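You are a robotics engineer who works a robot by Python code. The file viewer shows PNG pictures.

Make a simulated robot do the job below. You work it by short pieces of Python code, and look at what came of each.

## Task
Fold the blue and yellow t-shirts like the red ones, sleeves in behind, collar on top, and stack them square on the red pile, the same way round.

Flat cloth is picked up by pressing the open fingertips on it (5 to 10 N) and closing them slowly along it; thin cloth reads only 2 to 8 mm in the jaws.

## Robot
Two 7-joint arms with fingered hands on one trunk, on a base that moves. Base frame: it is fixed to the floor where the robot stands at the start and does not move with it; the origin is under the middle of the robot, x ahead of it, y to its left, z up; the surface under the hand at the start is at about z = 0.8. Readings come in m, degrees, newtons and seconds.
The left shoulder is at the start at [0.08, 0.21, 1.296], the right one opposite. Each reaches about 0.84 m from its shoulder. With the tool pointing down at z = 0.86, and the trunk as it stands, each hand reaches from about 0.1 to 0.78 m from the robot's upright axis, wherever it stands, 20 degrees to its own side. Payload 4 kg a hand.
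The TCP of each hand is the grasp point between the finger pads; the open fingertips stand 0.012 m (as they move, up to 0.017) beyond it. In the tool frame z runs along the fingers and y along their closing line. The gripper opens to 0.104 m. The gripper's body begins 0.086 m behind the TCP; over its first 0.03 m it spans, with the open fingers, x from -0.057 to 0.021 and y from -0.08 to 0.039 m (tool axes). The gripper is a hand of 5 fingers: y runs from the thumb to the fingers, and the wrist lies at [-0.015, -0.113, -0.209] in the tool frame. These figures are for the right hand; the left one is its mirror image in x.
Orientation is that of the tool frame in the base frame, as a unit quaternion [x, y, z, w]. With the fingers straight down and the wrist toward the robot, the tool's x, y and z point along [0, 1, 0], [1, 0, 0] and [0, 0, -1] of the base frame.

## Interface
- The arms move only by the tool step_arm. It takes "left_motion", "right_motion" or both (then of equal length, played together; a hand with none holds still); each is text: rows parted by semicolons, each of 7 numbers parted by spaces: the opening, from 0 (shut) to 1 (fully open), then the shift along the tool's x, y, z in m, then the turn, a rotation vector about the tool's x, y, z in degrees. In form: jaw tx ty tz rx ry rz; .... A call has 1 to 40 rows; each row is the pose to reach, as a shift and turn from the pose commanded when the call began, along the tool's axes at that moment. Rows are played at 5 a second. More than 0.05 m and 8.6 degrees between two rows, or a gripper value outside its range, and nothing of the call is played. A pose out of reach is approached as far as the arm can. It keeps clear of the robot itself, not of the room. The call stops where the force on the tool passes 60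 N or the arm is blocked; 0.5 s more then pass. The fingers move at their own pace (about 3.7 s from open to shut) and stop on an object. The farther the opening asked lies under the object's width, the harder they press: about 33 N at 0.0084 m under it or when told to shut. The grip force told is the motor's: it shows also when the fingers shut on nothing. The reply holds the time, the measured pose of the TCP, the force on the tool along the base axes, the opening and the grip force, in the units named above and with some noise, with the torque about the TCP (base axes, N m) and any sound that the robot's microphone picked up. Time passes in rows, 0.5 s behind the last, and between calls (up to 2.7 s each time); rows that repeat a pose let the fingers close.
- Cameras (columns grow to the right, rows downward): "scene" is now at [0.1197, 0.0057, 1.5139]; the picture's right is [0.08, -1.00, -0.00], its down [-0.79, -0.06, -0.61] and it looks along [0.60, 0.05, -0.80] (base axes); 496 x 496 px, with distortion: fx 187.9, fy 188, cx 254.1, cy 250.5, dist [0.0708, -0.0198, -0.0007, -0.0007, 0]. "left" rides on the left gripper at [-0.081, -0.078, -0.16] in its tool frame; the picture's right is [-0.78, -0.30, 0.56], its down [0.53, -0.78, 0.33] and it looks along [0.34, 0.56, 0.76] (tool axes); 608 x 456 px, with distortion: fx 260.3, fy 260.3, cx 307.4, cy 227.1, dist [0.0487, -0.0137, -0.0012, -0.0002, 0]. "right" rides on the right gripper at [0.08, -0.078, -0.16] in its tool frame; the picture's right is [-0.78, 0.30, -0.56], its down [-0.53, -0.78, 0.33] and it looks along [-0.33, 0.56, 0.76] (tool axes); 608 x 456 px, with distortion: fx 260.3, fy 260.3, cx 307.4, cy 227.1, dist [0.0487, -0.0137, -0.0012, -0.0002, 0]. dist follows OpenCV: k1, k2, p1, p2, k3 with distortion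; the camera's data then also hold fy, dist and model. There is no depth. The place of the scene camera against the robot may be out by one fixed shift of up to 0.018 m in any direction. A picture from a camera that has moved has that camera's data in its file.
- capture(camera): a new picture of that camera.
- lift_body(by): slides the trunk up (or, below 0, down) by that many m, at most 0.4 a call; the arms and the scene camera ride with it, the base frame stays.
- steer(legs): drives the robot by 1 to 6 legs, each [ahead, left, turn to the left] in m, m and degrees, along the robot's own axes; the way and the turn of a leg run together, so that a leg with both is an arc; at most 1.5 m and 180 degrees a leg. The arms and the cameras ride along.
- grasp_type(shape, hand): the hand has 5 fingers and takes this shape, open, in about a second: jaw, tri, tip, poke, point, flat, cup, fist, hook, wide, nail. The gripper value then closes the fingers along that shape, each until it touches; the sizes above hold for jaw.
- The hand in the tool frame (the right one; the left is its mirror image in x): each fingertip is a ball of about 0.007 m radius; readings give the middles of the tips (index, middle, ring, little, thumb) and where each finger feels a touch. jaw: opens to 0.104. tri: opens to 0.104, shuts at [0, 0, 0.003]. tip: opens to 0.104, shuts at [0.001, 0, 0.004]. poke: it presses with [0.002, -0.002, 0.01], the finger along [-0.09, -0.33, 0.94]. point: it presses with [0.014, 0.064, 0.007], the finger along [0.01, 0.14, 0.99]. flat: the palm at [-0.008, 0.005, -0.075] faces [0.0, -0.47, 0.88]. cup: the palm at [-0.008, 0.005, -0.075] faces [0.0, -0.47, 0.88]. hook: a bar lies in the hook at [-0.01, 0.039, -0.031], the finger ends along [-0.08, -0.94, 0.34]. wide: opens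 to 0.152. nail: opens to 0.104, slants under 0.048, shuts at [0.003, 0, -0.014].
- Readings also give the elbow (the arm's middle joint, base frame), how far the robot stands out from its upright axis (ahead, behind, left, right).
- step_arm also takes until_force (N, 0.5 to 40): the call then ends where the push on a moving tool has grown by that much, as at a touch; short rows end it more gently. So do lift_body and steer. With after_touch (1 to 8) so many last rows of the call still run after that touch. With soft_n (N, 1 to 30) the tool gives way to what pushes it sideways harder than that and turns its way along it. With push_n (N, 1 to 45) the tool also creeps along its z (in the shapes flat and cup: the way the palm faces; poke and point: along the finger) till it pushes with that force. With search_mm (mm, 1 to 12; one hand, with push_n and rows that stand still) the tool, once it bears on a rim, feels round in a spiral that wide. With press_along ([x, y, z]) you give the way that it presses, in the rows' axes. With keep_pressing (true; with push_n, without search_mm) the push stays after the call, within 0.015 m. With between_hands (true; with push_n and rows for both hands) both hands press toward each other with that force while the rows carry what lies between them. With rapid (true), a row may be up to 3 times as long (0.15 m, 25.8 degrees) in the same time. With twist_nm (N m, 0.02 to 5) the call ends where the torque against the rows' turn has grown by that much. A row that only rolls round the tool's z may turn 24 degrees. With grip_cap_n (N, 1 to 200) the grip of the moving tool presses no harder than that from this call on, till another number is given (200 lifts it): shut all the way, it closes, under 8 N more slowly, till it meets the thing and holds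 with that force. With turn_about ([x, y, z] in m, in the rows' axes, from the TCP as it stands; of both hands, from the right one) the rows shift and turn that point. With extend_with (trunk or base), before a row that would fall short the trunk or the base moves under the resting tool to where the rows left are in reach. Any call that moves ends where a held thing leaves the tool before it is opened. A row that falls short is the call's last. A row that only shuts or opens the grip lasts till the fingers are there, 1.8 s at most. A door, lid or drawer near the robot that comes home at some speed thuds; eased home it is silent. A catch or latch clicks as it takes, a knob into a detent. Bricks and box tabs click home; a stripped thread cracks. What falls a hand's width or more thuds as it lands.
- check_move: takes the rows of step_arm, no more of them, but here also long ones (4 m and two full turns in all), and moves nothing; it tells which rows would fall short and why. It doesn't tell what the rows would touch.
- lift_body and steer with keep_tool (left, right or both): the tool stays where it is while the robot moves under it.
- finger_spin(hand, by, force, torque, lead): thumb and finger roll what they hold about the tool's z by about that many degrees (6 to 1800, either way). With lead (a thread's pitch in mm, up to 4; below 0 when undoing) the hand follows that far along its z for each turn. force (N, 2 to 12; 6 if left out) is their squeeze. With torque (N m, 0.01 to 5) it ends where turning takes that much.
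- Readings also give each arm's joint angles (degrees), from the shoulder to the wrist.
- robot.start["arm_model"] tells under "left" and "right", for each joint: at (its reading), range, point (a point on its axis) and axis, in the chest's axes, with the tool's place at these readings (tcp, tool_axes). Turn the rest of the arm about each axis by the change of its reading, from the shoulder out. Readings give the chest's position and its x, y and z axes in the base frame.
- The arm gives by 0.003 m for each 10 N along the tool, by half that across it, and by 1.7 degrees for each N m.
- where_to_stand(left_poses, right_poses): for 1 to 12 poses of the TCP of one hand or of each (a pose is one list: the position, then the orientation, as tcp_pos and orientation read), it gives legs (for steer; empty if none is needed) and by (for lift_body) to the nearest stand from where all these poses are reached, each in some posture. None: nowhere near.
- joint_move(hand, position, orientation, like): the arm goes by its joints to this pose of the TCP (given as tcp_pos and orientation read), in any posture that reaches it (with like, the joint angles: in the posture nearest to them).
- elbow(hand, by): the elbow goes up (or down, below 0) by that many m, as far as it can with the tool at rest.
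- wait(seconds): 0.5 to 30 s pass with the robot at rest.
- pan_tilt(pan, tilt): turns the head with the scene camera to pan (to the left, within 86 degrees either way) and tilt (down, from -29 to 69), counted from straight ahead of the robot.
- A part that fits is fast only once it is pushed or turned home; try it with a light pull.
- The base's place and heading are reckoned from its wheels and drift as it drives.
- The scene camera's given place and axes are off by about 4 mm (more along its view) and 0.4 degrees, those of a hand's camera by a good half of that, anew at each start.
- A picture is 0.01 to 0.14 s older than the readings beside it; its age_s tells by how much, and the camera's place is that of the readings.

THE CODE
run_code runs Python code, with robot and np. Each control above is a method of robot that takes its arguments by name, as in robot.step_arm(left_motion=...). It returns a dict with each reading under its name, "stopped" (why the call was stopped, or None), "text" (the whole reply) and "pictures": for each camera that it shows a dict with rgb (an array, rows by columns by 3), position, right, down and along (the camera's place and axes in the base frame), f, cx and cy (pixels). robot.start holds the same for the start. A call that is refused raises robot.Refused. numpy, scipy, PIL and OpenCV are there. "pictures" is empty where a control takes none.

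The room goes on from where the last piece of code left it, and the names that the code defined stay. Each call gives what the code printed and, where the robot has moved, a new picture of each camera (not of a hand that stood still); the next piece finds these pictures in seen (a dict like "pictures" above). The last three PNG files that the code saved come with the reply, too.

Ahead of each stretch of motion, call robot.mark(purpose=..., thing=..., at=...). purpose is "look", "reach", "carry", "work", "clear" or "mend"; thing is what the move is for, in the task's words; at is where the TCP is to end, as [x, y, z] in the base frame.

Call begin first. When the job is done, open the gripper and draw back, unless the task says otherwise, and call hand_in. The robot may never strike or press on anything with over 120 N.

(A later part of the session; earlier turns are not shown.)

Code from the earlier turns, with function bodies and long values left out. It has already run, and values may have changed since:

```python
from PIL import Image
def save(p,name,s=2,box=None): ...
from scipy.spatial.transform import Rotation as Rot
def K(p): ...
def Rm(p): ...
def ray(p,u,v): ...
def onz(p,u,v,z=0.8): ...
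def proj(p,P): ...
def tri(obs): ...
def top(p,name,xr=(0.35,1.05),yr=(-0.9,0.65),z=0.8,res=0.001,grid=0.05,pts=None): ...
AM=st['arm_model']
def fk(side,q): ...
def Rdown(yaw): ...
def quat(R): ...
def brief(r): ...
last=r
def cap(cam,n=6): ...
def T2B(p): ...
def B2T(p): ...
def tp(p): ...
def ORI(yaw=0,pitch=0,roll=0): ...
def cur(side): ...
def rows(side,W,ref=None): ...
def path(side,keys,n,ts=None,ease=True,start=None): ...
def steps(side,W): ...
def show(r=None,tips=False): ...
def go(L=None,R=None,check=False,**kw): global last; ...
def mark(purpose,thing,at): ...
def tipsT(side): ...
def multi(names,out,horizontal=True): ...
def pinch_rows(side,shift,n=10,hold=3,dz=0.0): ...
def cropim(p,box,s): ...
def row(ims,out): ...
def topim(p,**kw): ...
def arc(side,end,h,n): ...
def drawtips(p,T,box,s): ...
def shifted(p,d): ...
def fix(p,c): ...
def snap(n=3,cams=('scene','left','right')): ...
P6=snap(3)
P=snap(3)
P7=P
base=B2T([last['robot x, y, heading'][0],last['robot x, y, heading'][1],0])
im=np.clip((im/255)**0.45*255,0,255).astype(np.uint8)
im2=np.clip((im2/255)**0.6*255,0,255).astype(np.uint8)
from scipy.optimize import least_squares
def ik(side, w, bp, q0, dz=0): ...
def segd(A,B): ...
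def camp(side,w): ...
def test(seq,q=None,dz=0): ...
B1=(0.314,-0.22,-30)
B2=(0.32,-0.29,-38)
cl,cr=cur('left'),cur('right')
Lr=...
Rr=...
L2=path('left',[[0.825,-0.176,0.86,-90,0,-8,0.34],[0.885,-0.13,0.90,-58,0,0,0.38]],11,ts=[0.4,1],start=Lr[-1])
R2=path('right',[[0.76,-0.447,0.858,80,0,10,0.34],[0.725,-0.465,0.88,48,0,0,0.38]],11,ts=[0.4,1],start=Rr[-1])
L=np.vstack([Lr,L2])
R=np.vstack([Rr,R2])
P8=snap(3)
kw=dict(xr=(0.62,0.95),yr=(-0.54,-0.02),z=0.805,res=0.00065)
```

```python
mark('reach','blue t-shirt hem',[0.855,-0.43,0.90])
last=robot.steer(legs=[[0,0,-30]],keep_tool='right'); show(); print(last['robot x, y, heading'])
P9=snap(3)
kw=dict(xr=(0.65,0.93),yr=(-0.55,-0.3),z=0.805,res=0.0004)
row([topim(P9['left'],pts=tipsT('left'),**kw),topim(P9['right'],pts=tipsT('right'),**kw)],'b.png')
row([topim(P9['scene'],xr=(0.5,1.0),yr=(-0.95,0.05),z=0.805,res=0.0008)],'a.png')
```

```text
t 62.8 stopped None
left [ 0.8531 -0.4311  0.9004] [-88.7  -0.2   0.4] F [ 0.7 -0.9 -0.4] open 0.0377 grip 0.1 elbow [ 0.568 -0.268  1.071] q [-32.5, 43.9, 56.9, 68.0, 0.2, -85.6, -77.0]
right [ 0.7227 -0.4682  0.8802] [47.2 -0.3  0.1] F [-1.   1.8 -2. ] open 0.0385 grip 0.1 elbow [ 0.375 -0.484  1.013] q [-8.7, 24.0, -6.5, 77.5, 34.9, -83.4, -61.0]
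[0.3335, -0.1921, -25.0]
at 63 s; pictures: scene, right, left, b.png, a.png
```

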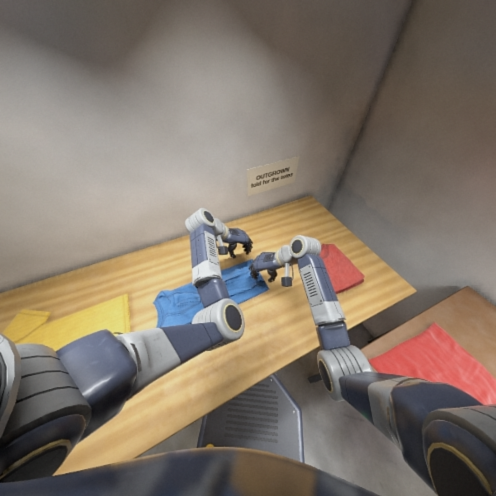

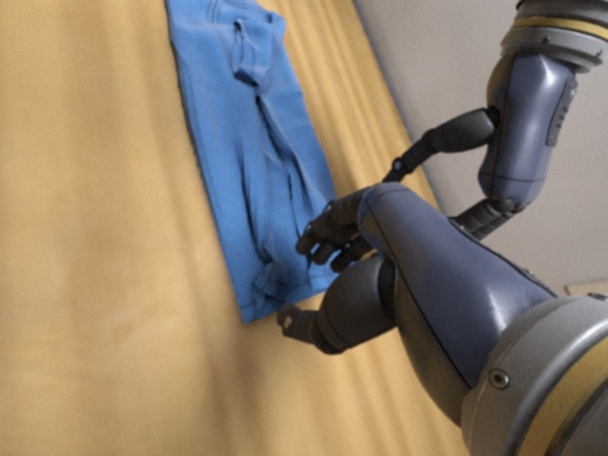

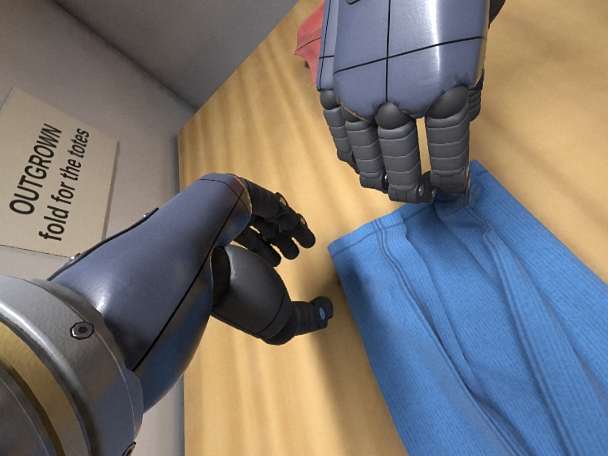

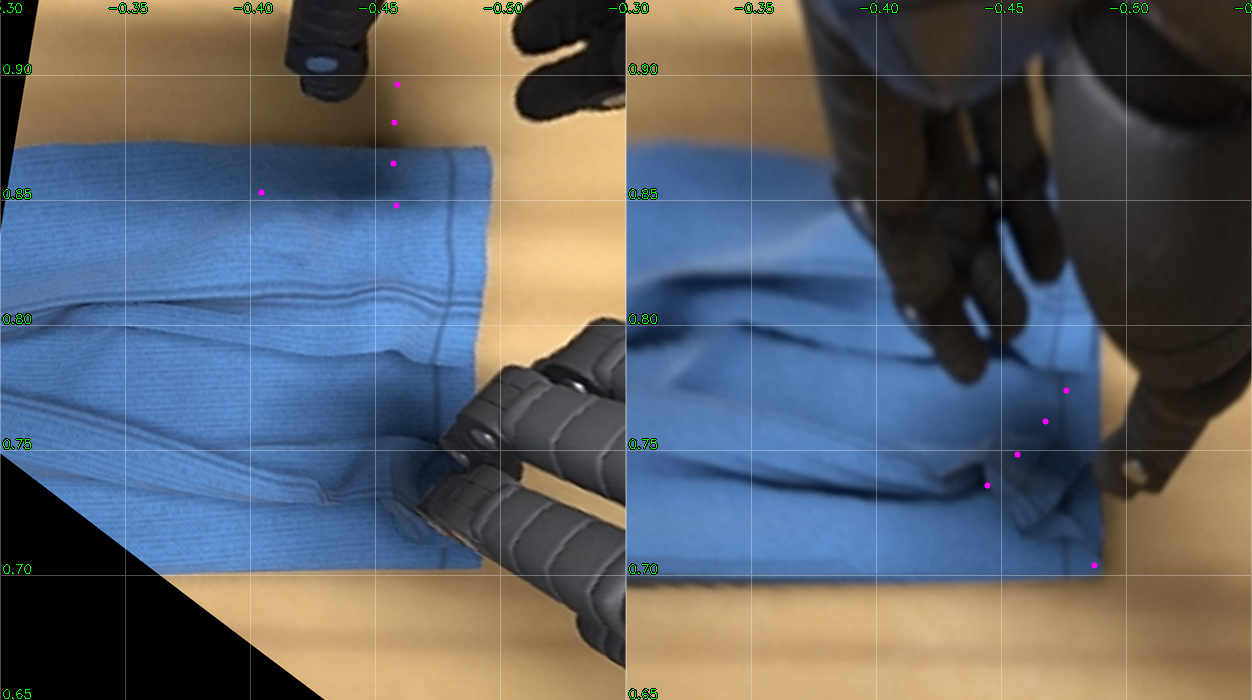

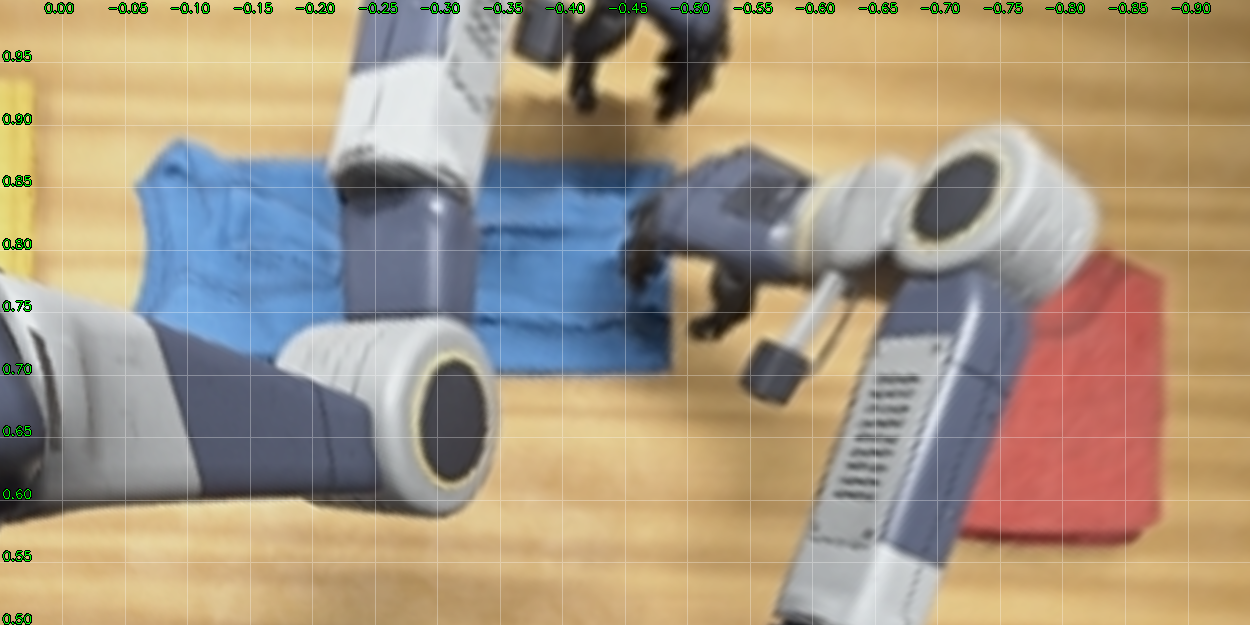

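```python
L=path('left',[[0.853,-0.458,0.85,-88,0,0,0.33],[0.853,-0.463,0.8155,-88,0,0,0.33]],8)
R=path('right',[[0.718,-0.464,0.845,60,0,0,0.33],[0.716,-0.464,0.8155,66,0,0,0.33]],8)
mark('reach','blue t-shirt hem',L[-1]); go(L,R); show()
mark('work','blue t-shirt hem',L[-1])
L=[cur('left')]*4+pinch_rows('left',(0,0.014),n=8,hold=2); R=[cur('right')]*4+pinch_rows('right',(0.004,0.013),n=8,hold=2)
go(L,R,push_n=6,grip_cap_n=13); show(tips=True)
P=snap(3,('left','right'))
row([cropim(P['left'],(220,170,430,380),3.6),cropim(P['right'],(180,170,390,380),3.6)],'a.png')
```

```text
t 64.8 stopped None
left [ 0.8524 -0.4625  0.8161] [-88.3   0.1  -0.2] F [0.7 0.1 1.6] open 0.0344 grip 0.0 elbow [ 0.578 -0.258  1.068] q [-28.7, 42.9, 56.0, 49.1, 2.2, -68.5, -79.6]
right [ 0.7161 -0.4632  0.8168] [65.8  0.4 -0.1] F [ 0.6 -0.8  1.5] open 0.0344 grip 0.0 elbow [ 0.39  -0.493  1.02 ] q [-7.5, 27.7, -8.6, 60.0, 41.1, -82.5, -84.8]
  >> left joints allow a turn about the tool's z of: [40.0, -130.0]
  >> right joints allow a turn about the tool's z of: [140.0, -70.0]
t 68.2 stopped None
left [ 0.8531 -0.451   0.8131] [-88.2   0.6  -0.1] F [-0.7 -3.6  6.7] open 0.0096 grip 12.4 elbow [ 0.577 -0.253  1.063] q [-28.2, 41.6, 56.3, 50.4, 3.7, -69.3, -81.1]
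   tips [[-0.0058, 0.0106, 0.0028], [0.011, 0.008, 0.003], [0.0276, 0.0069, 0.0011], [0.0425, 0.009, -0.0117], [-0.0006, -0.0022, -0.0017]]
right [ 0.7205 -0.4513  0.8135] [65.9  0.2 -0.5] F [1.5 0.6 5.7] open 0.0081 grip 12.9 elbow [ 0.392 -0.491  1.021] q [-9.1, 27.8, -9.1, 59.2, 41.1, -80.5, -83.8]
   tips [[0.006, 0.0068, 0.0024], [-0.0113, 0.0077, 0.0016], [-0.0275, 0.0071, -0.0002], [-0.0429, 0.0097, -0.012], [0.001, -0.0017, 0.0002]]
  >> left_mean force: [0.21, -3.69, 6.23]
  >> right_mean force: [1.13, 0.42, 5.53]
  >> left joints allow a turn about the tool's z of: [40.0, -110.0]
  >> right joints allow a turn about the tool's z of: [140.0, -60.0]
at 68 s; pictures: scene, right, left, a.png
```

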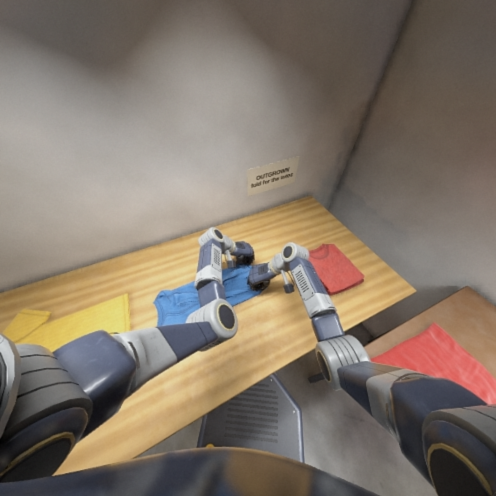

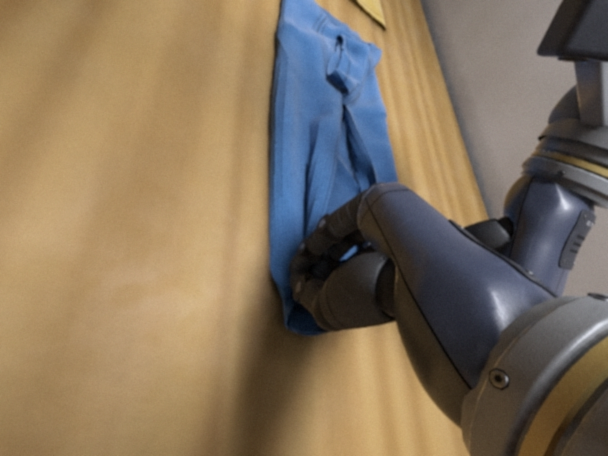

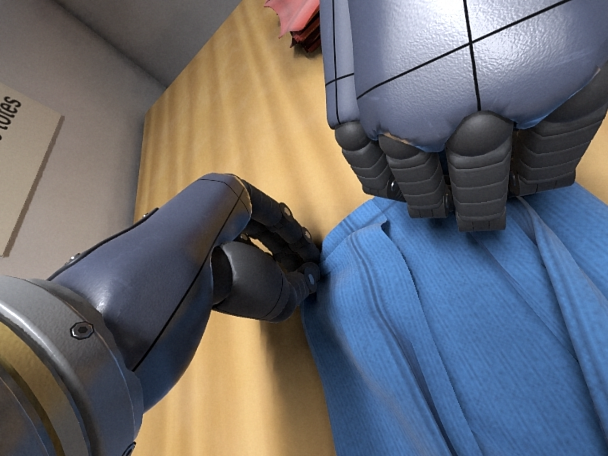

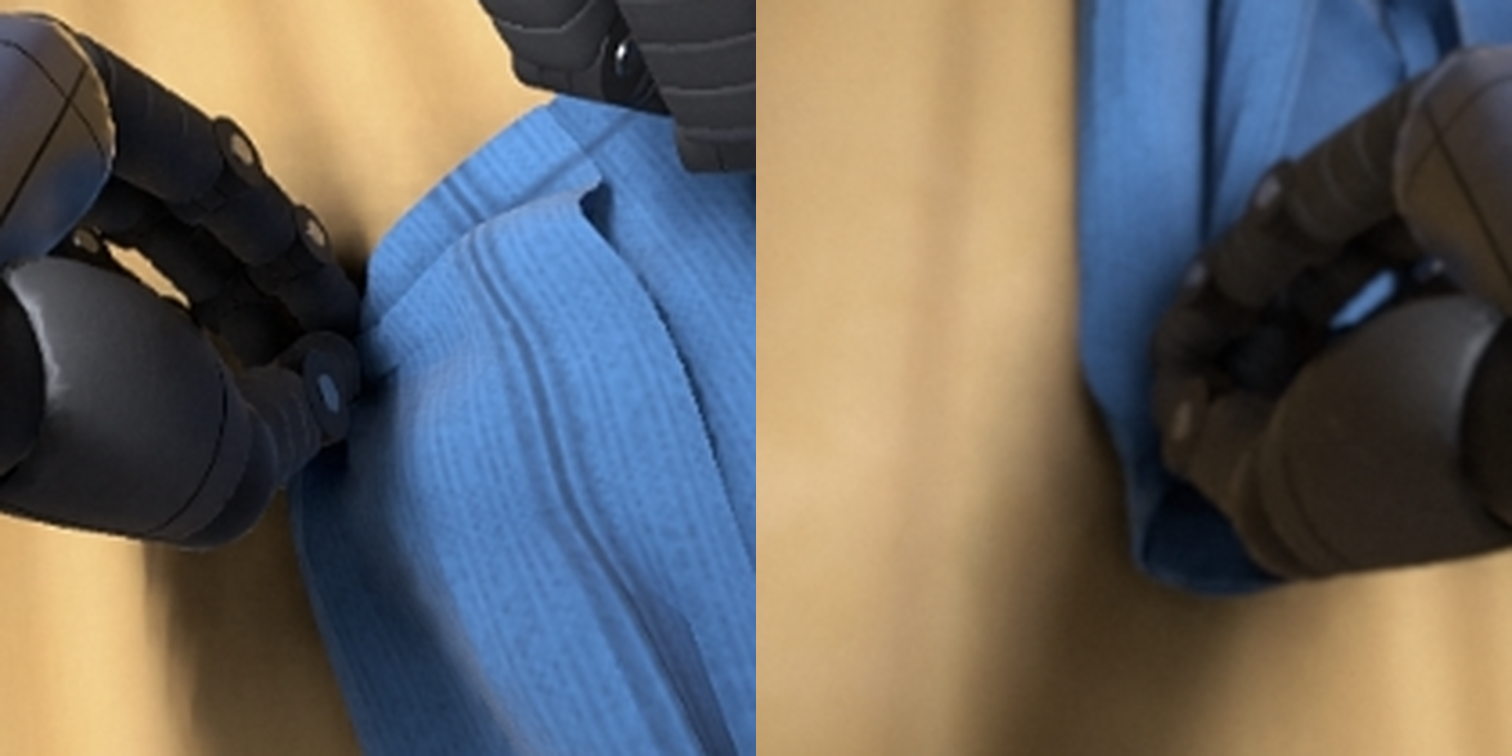

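```python
AL=arc('left',[0.853,-0.135,0.835,-80,22,0,0],0.135,24); AR=arc('right',[0.722,-0.135,0.835,45,-8,0,0],0.135,24)
go(AL,AR,check=True)
mark('work','blue t-shirt hem',AL[-1])
go(AL[:9],AR[:9]); show()
```

```text
left max step [0.025 1.174]
right max step [0.025 1.15 ]
every row is in reach
left fingertips at the last pose, as now bent (base frame): [[0.857, -0.068, 0.835], [0.873, -0.061, 0.834], [0.888, -0.055, 0.836], [0.902, -0.049, 0.848], [0.858, -0.054, 0.834]]
right fingertips at the last pose, as now bent (base frame): [[0.73, -0.06, 0.826], [0.744, -0.07, 0.827], [0.755, -0.082, 0.829], [0.77, -0.088, 0.841], [0.728, -0.07, 0.831]]
t 71.4 stopped None
left [ 0.8517 -0.3649  0.9372] [-85.1   7.1   0.1] F [ 0.8 -0.9 -1.8] open 0.0 grip 13.7 elbow [ 0.563 -0.242  1.051] q [-30.1, 37.6, 60.2, 83.8, 11.8, -96.4, -79.0]
right [ 0.7215 -0.3655  0.9363] [58.7 -2.9 -0.1] F [ 0.   1.1 -1.5] open 0.0052 grip 12.8 elbow [ 0.407 -0.473  1.024] q [-19.3, 29.5, -12.6, 82.7, 34.4, -90.7, -51.0]
  >> left joints allow a turn about the tool's z of: [50.0, -110.0]
  >> right joints allow a turn about the tool's z of: [100.0, -130.0]
at 71 s; pictures: scene, right, left
```

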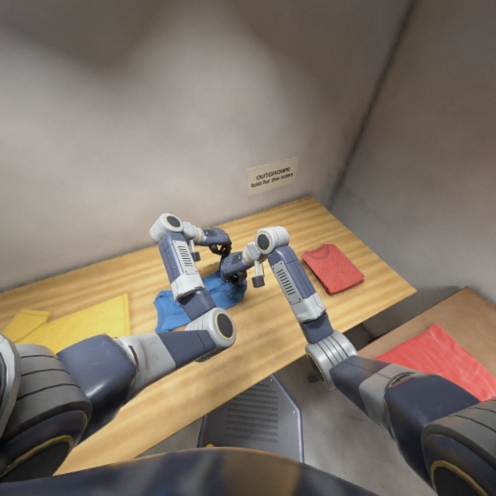

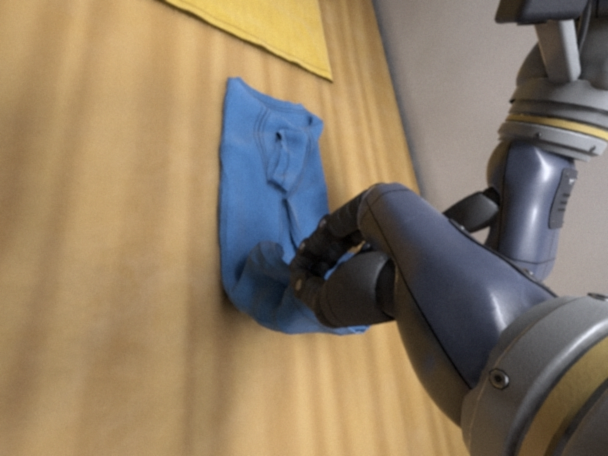

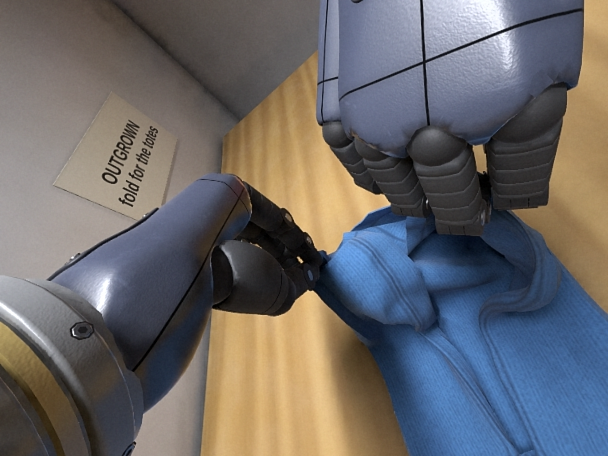

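```python
show(tips=True)
P=snap(3)
row([cropim(P['left'],(260,150,608,456),2.6),cropim(P['right'],(180,60,420,366),2.6)],'a.png')
row([cropim(P['scene'],(135,205,305,345),6)],'b.png')
print(AL[8:].round(3))
```

```text
t 71.4 stopped None
left [ 0.8517 -0.3649  0.9372] [-85.1   7.1   0.1] F [ 0.8 -0.9 -1.8] open 0.0 grip 13.7 elbow [ 0.563 -0.242  1.051] q [-30.1, 37.6, 60.2, 83.8, 11.8, -96.4, -79.0]
   tips [[-0.0059, 0.009, 0.004], [0.0117, 0.0059, 0.0045], [0.0272, 0.0024, -0.0001], [0.0428, 0.0043, -0.012], [-0.0012, 0.0002, -0.0001]]
right [ 0.7215 -0.3655  0.9363] [58.7 -2.9 -0.1] F [ 0.   1.1 -1.5] open 0.0052 grip 12.8 elbow [ 0.407 -0.473  1.024] q [-19.3, 29.5, -12.6, 82.7, 34.4, -90.7, -51.0]
   tips [[0.0057, 0.0082, 0.0031], [-0.0107, 0.0084, 0.0033], [-0.0274, 0.005, -0.0004], [-0.0432, 0.0074, -0.0108], [0.0014, -0.0008, 0.0005]]
  >> left joints allow a turn about the tool's z of: [50.0, -110.0]
  >> right joints allow a turn about the tool's z of: [100.0, -130.0]
[[ 8.5300e-01 -3.6500e-01  9.4100e-01 -8.5345e+01  8.0340e+00 -9.7000e-02
   0.0000e+00]
 [ 8.5300e-01 -3.4300e-01  9.5000e-01 -8.4937e+01  9.1010e+00 -9.0000e-02
   0.0000e+00]
 [ 8.5300e-01 -3.1800e-01  9.5600e-01 -8.4521e+01  1.0187e+01 -8.2000e-02
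   0.0000e+00]
 [ 8.5300e-01 -2.9300e-01  9.5900e-01 -8.4102e+01  1.1282e+01 -7.5000e-02
   0.0000e+00]
 [ 8.5300e-01 -2.6800e-01  9.5800e-01 -8.3683e+01  1.2378e+01 -6.7000e-02
   0.0000e+00]
 [ 8.5300e-01 -2.4300e-01  9.5400e-01 -8.3267e+01  1.3464e+01 -5.9000e-02
   0.0000e+00]
 [ 8.5300e-01 -2.2100e-01  9.4700e-01 -8.2859e+01  1.4531e+01 -5.2000e-02
   0.0000e+00]
 [ 8.5300e-01 -2.0000e-01  9.3800e-01 -8.2461e+01  1.5569e+01 -4.5000e-02
   0.0000e+00]
 [ 8.5300e-01 -1.8200e-01  9.2600e-01 -8.2078e+01  1.6572e+01 -3.8000e-02
   0.0000e+00]
 [ 8.5300e-01 -1.6800e-01  9.1300e-01 -8.1711e+01  1.7529e+01 -3.1000e-02
   0.0000e+00]
 [ 8.5300e-01 -1.5600e-01  8.9900e-01 -8.1365e+01  1.8435e+01 -2.5000e-02
   0.0000e+00]
 [ 8.5300e-01 -1.4700e-01  8.8500e-01 -8.1040e+01  1.9282e+01 -1.9000e-02
   0.0000e+00]
 [ 8.5300e-01 -1.4100e-01  8.7100e-01 -8.0740e+01  2.0066e+01 -1.3000e-02
   0.0000e+00]
 [ 8.5300e-01 -1.3800e-01  8.5800e-01 -8.0466e+01  2.0782e+01 -8.0000e-03
   0.0000e+00]
 [ 8.5300e-01 -1.3600e-01  8.4600e-01 -8.0219e+01  2.1427e+01 -4.0000e-03
   0.0000e+00]
 [ 8.5300e-01 -1.3500e-01  8.3500e-01 -8.0000e+01  2.2000e+01  0.0000e+00
   0.0000e+00]]
at 72 s; pictures: a.png, b.png
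```

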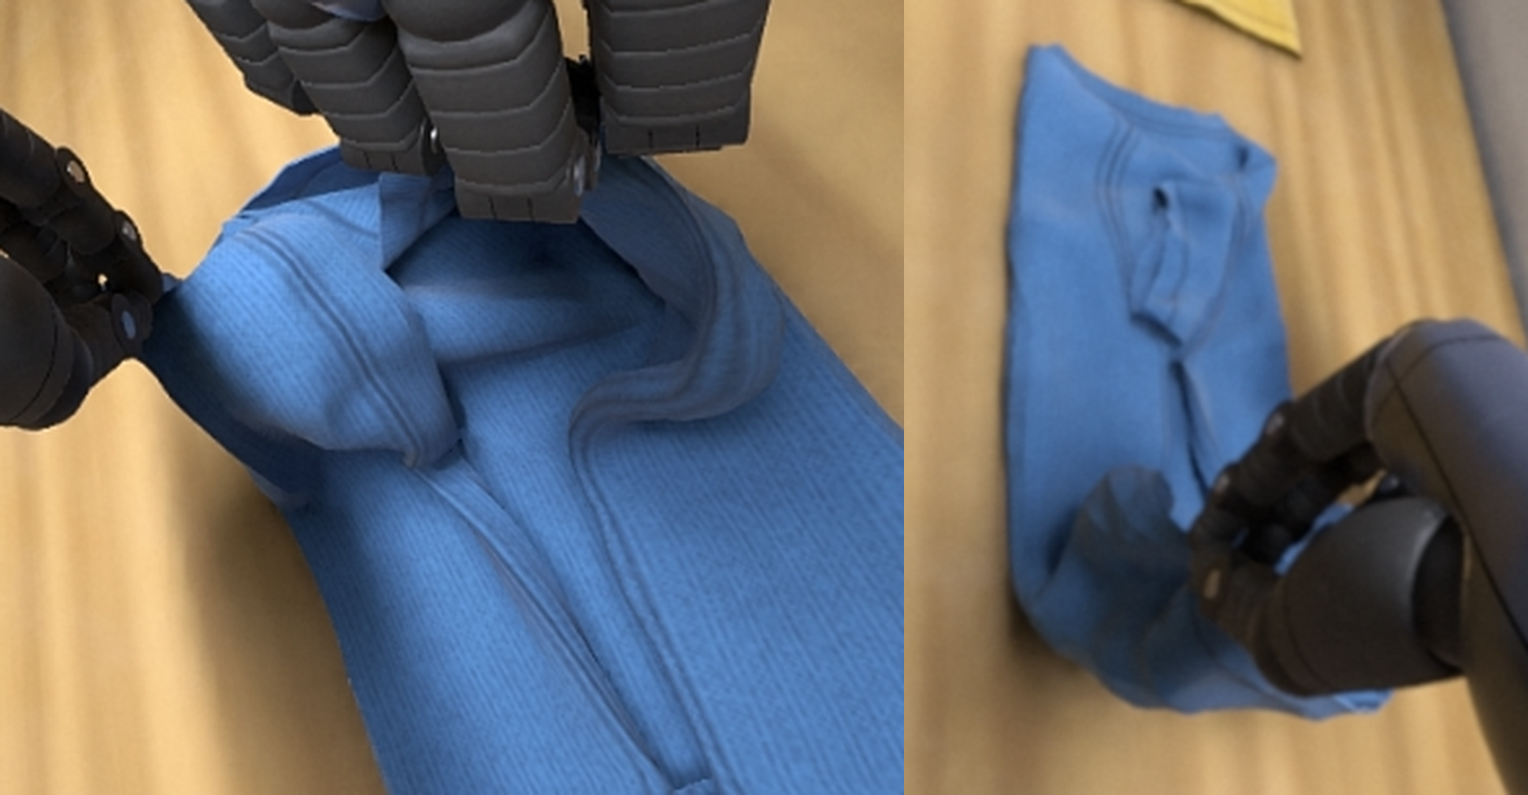

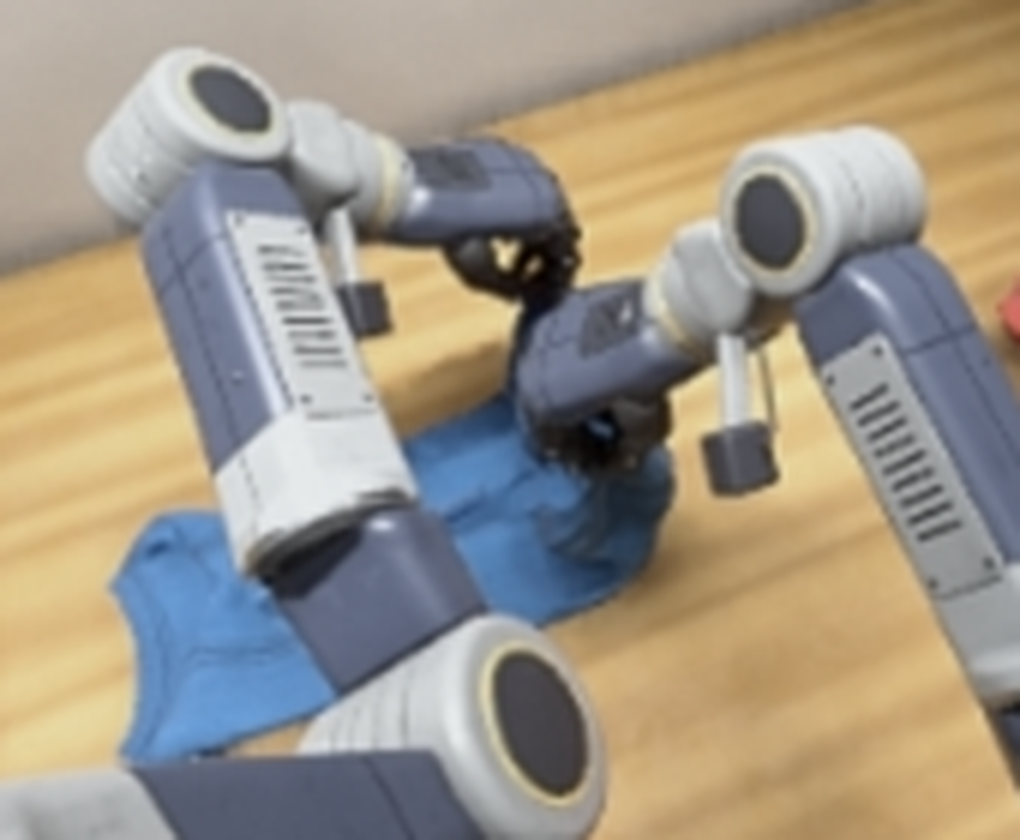

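```python
L=AL[9:].copy(); R=AR[9:].copy()
f=np.clip(np.arange(1,len(L)+1)/5,0,1)
L[:,0]+=0.015*f; R[:,0]-=0.022*f
L[:,2]-=0.004*(1-np.linspace(0,1,len(L))); R[:,2]-=0.004*(1-np.linspace(0,1,len(L)))
mark('work','blue t-shirt hem',L[-1])
go(L,R); show()
P=snap(3)
kw=dict(xr=(0.62,0.95),yr=(-0.4,0.0),z=0.81,res=0.0007)
row([topim(P['scene'],**kw),topim(P['left'],**kw),topim(P['right'],**kw)],'a.png')
```

```text
t 78.0 stopped None
left [ 0.8688 -0.1346  0.8331] [-80.3  22.2  -0.2] F [ 1.3 -1.2 -1.2] open 0.0 grip 12.8 elbow [ 0.563 -0.036  1.006] q [59.8, 20.0, -14.1, 62.8, 63.3, -92.0, -100.3]
right [ 0.6991 -0.1339  0.8348] [45.  -8.   0.2] F [0.1 2.1 0.6] open 0.0052 grip 13.1 elbow [ 0.421 -0.4    1.034] q [-50.6, 33.2, -22.9, 60.0, 15.2, -62.0, -5.9]
  >> left joints allow a turn about the tool's z of: [100.0, -240.0]
  >> right joints allow a turn about the tool's z of: [50.0, -60.0]
at 78 s; pictures: scene, right, left, a.png
```

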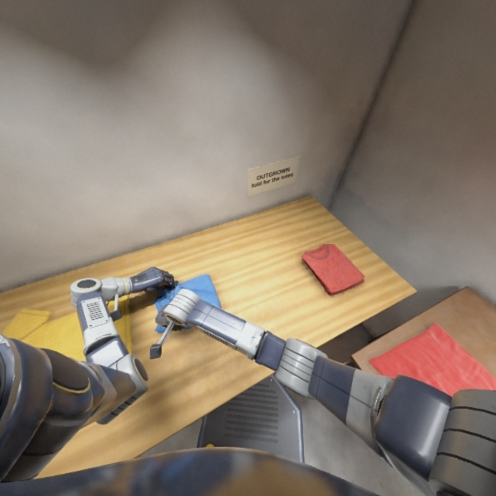

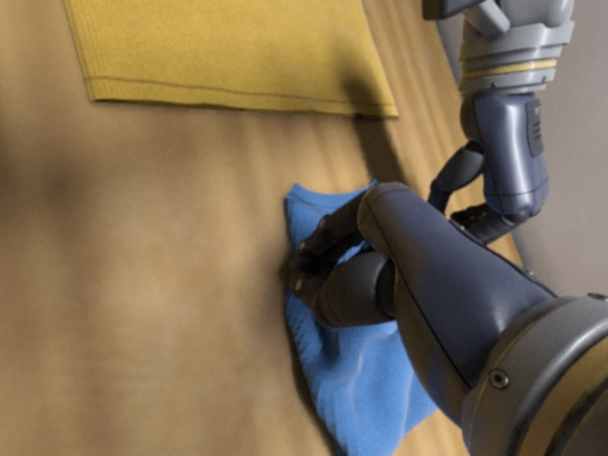

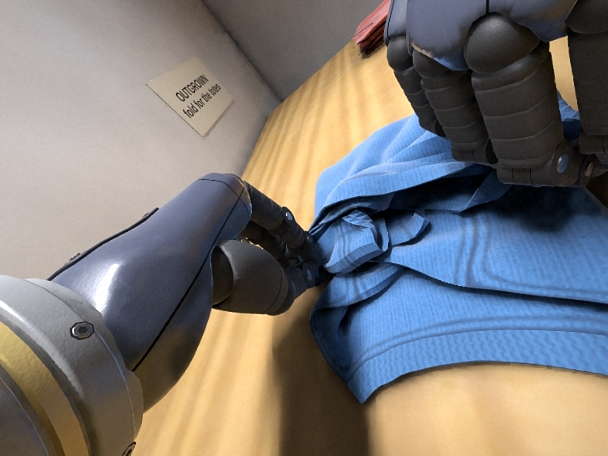

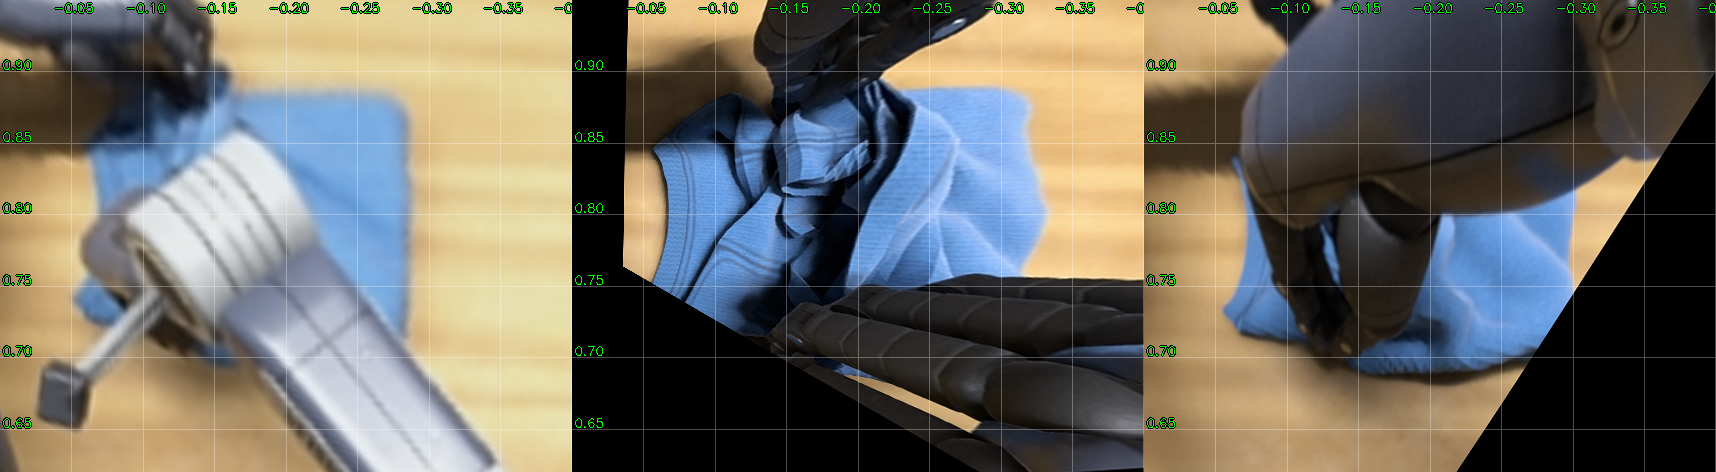

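```python
cl,cr=cur('left'),cur('right')
L1=path('left',[[0.862,-0.118,0.832,-80,24,0,0]],3); R1=path('right',[[0.71,-0.118,0.832,45,-10,0,0]],3)
Lr=[np.r_[0.862,v,z,-80,24,0,j] for v,z,j in ((-0.117,0.832,0.08),(-0.114,0.832,0.16),(-0.108,0.833,0.24),(-0.10,0.835,0.3))]
Rr=[np.r_[0.71,v,z,45,-10,0,j] for v,z,j in ((-0.117,0.832,0.1),(-0.114,0.832,0.17),(-0.108,0.833,0.24),(-0.10,0.835,0.3))]
L2=path('left',[[0.862,-0.075,0.85,-80,22,0,0.34],[0.865,-0.075,0.90,-85,12,0,0.4]],7,start=Lr[-1],ease=False)
R2=path('right',[[0.708,-0.08,0.85,42,-8,0,0.34],[0.69,-0.11,0.90,25,0,0,0.4]],7,start=Rr[-1],ease=False)
mark('work','blue t-shirt hem',L1[-1]); go(np.vstack([L1,Lr]),np.vstack([R1,Rr]))
L3=path('left',[[0.865,-0.17,0.925,-100,4,0,0.42],[0.858,-0.255,0.90,-115,0,0,0.42]],14,start=L2[-1],ease=False)
R3=path('right',[[0.68,-0.19,0.925,-12,0,0,0.42],[0.705,-0.258,0.90,-50,0,0,0.42]],14,start=R2[-1],ease=False)
L=np.vstack([L2,L3]); R=np.vstack([R2,R3])
go(L,R,check=True)
mark('clear','blue t-shirt',L2[-1]); go(L[:11],R[:11]); show()
P=snap(3)
kw=dict(xr=(0.62,0.95),yr=(-0.4,0.0),z=0.81,res=0.0007)
row([topim(P['scene'],**kw),topim(P['left'],**kw),topim(P['right'],**kw)],'a.png')
```

```text
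left max step [0.018 3.098]
right max step [0.019 5.613]
every row is in reach
left fingertips at the last pose, as now bent (base frame): [[0.865, -0.197, 0.896], [0.881, -0.202, 0.896], [0.896, -0.208, 0.901], [0.91, -0.215, 0.913], [0.886, -0.155, 0.898]]
right fingertips at the last pose, as now bent (base frame): [[0.745, -0.204, 0.896], [0.733, -0.216, 0.896], [0.723, -0.228, 0.9], [0.713, -0.24, 0.912], [0.709, -0.176, 0.897]]
t 84.3 stopped None
left [ 0.8647 -0.1281  0.9206] [-92.9   7.    0.1] F [ 0.7  1.3 -1.2] open 0.0422 grip 0.1 elbow [ 0.6   -0.017  1.022] q [57.8, 28.1, -21.1, 78.3, 55.8, -106.4, -86.2]
right [ 0.6804 -0.1559  0.9207] [ 4.2 -0.1  0.1] F [-1.8  2.5 -0.4] open 0.0425 grip 0.1 elbow [ 0.388 -0.395  1.019] q [-58.0, 26.9, -21.0, 83.0, -15.8, -81.1, 43.3]
  >> left joints allow a turn about the tool's z of: [120.0, -120.0]
  >> right joints allow a turn about the tool's z of: [20.0, -150.0]
at 84 s; pictures: scene, right, left, a.png
```

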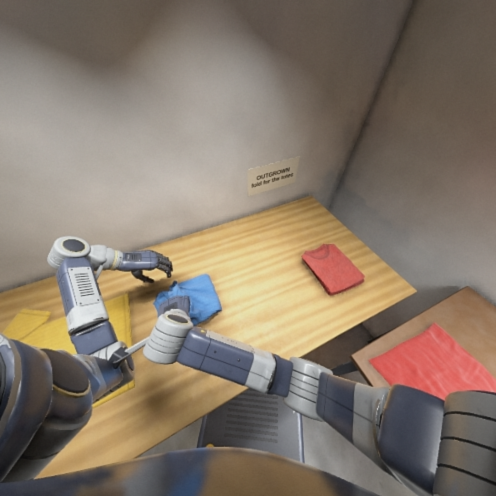

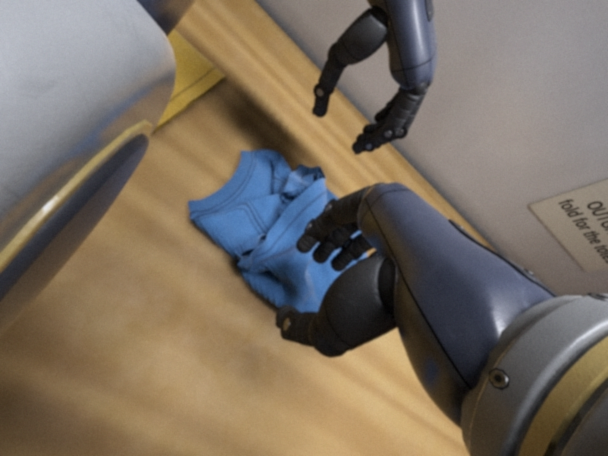

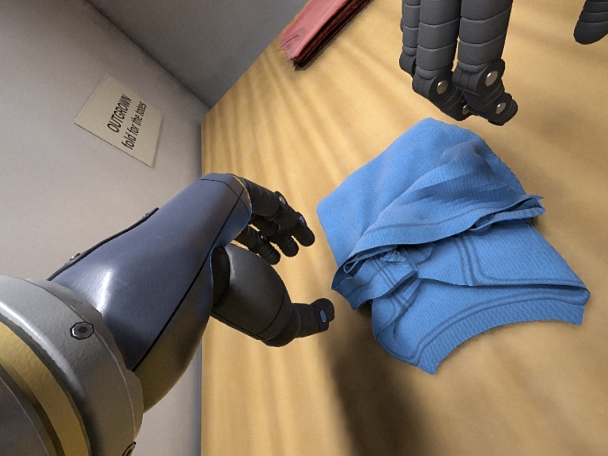

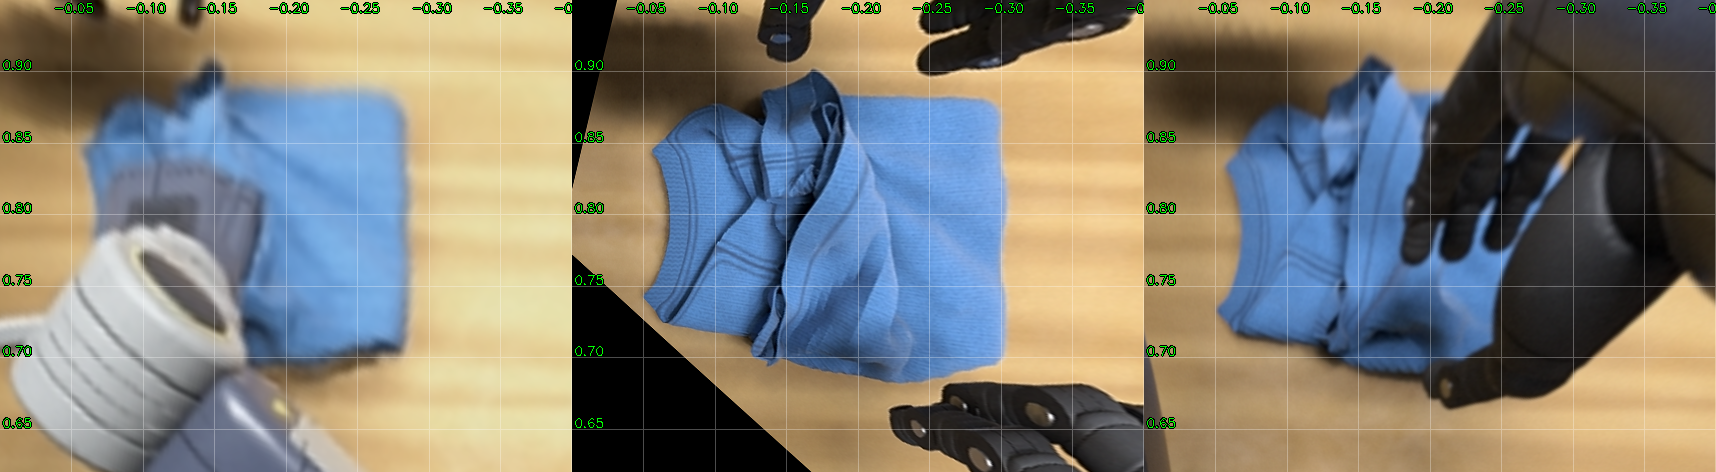

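```python
L=path('left',[[0.864,-0.22,0.915,-103,0,0,0.44],[0.862,-0.272,0.865,-108,-4,0,0.44]],13)
R=path('right',[[0.695,-0.225,0.915,-35,0,0,0.44],[0.718,-0.273,0.865,-57,-4,0,0.44]],13)
go(L,R,check=True)
mark('reach','blue t-shirt',L[-1]); go(L,R); show()
P10=snap(3)
kw=dict(xr=(0.64,0.93),yr=(-0.37,-0.12),z=0.812,res=0.00045)
row([topim(P10['scene'],**kw),topim(P10['left'],pts=tipsT('left'),**kw),topim(P10['right'],pts=tipsT('right'),**kw)],'a.png')
```

```text
left max step [0.015 1.916]
right max step [0.015 6.251]
every row is in reach
left fingertips at the last pose, as now bent (base frame): [[0.872, -0.218, 0.859], [0.888, -0.223, 0.859], [0.903, -0.227, 0.863], [0.918, -0.233, 0.875], [0.89, -0.164, 0.864]]
right fingertips at the last pose, as now bent (base frame): [[0.762, -0.225, 0.859], [0.749, -0.235, 0.859], [0.737, -0.247, 0.863], [0.727, -0.258, 0.875], [0.722, -0.184, 0.864]]
t 87.4 stopped None
left [ 0.8622 -0.2716  0.865 ] [-1.08e+02 -4.10e+00 -1.00e-01] F [ 1.6  1.  -0.1] open 0.0455 grip 0.1 elbow [ 0.635 -0.058  1.032] q [35.6, 32.2, -31.3, 68.2, 48.8, -92.0, -81.6]
right [ 0.7192 -0.2729  0.8648] [-56.6  -3.9  -0.4] F [-0.9  0.2 -0.1] open 0.0455 grip 0.1 elbow [ 0.413 -0.376  1.035] q [-58.6, 33.7, -9.4, 62.0, -28.1, -96.4, 89.6]
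  >> left joints allow a turn about the tool's z of: [110.0, -50.0]
  >> right joints allow a turn about the tool's z of: [30.0, -200.0]
at 87 s; pictures: scene, right, left, a.png
```

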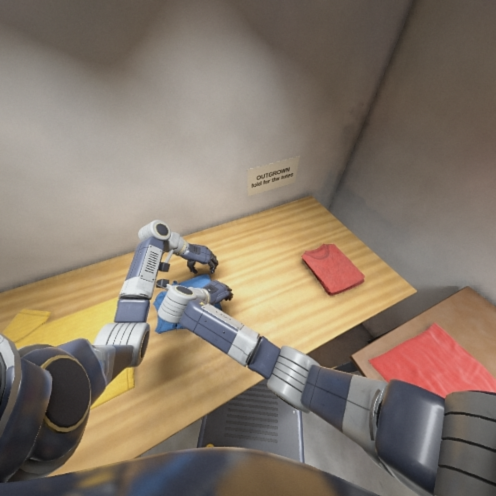

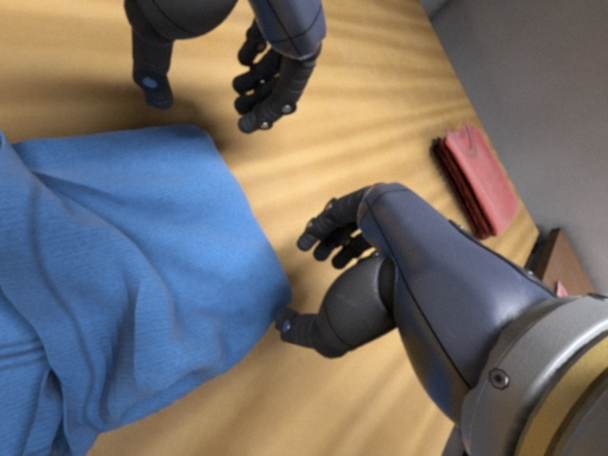

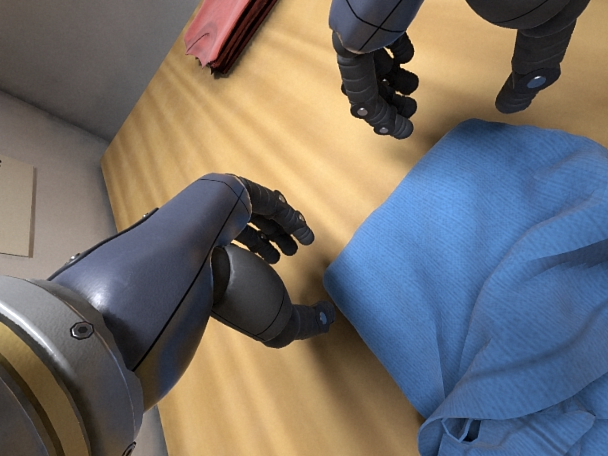

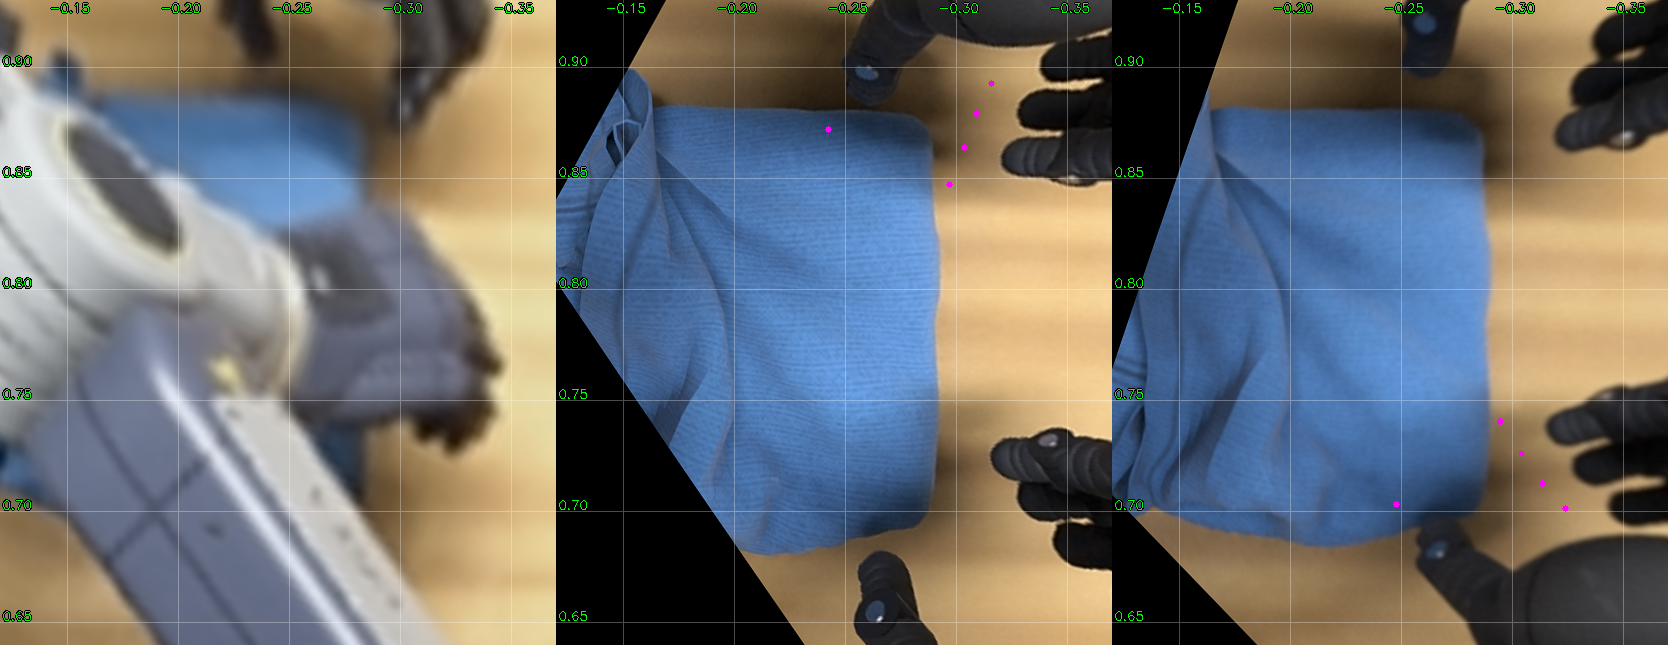

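```python
L=path('left',[[0.856,-0.273,0.8175,-108,-4,0,0.44]],6); R=path('right',[[0.724,-0.274,0.8175,-57,-4,0,0.44]],6)
mark('reach','blue t-shirt',L[-1]); go(L,R); show()
L=[cur('left')]*4+pinch_rows('left',(0.005,0.015),n=10,hold=2); R=[cur('right')]*4+pinch_rows('right',(-0.008,0.014),n=10,hold=2)
go(L,R,push_n=7,grip_cap_n=16); show(tips=True)
P=snap(3,('left','right'))
row([cropim(P['left'],(220,60,520,400),2.6),cropim(P['right'],(100,60,400,400),2.6)],'a.png')
```

```text
t 88.9 stopped None
left [ 0.8559 -0.2736  0.8173] [-107.9   -4.1   -0.2] F [-0.3  0.3  2.2] open 0.0459 grip 0.1 elbow [ 0.626 -0.058  1.027] q [35.7, 30.0, -33.5, 62.2, 48.8, -85.0, -86.0]
right [ 0.7237 -0.2744  0.818 ] [-57.2  -4.    0.3] F [-0.3  2.3  0.4] open 0.0455 grip 0.1 elbow [ 0.411 -0.377  1.033] q [-58.6, 33.2, -9.2, 53.8, -28.0, -88.4, 94.4]
  >> left joints allow a turn about the tool's z of: [100.0, -40.0]
  >> right joints allow a turn about the tool's z of: [20.0, -180.0]
t 92.7 stopped None
left [ 0.8603 -0.2605  0.8127] [-108.    -3.4   -0.2] F [-2.6 -3.1  6.3] open 0.0126 grip 16.2 elbow [ 0.627 -0.055  1.028] q [37.2, 30.4, -32.7, 60.1, 49.6, -85.3, -89.1]
   tips [[-0.0057, 0.0137, 0.0035], [0.0119, 0.013, 0.0028], [0.0268, 0.0073, -0.0001], [0.0425, 0.0093, -0.0115], [-0.0022, -0.0041, -0.0007]]
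right [ 0.7176 -0.2604  0.8114] [-57.2  -3.8   0.8] F [ 3.1 -2.7  6. ] open 0.0155 grip 15.5 elbow [ 0.411 -0.371  1.035] q [-60.6, 33.7, -9.5, 51.5, -27.9, -87.7, 97.4]
   tips [[0.0057, 0.0148, 0.003], [-0.0101, 0.0135, 0.0024], [-0.0276, 0.0104, -0.0005], [-0.0425, 0.0108, -0.0122], [0.0021, -0.0042, -0.0009]]
  >> left_mean force: [-2.1, -3.38, 6.58]
  >> left_touch: [[-0.0094, 0.0148, 0.0113], -, -, -, -]
  >> right_mean force: [3.38, -2.58, 6.04]
  >> right_touch: [[0.0096, 0.0159, 0.0118], -, -, -, -]
  >> left joints allow a turn about the tool's z of: [100.0, -40.0]
  >> right joints allow a turn about the tool's z of: [20.0, -180.0]
at 93 s; pictures: scene, right, left, a.png
```

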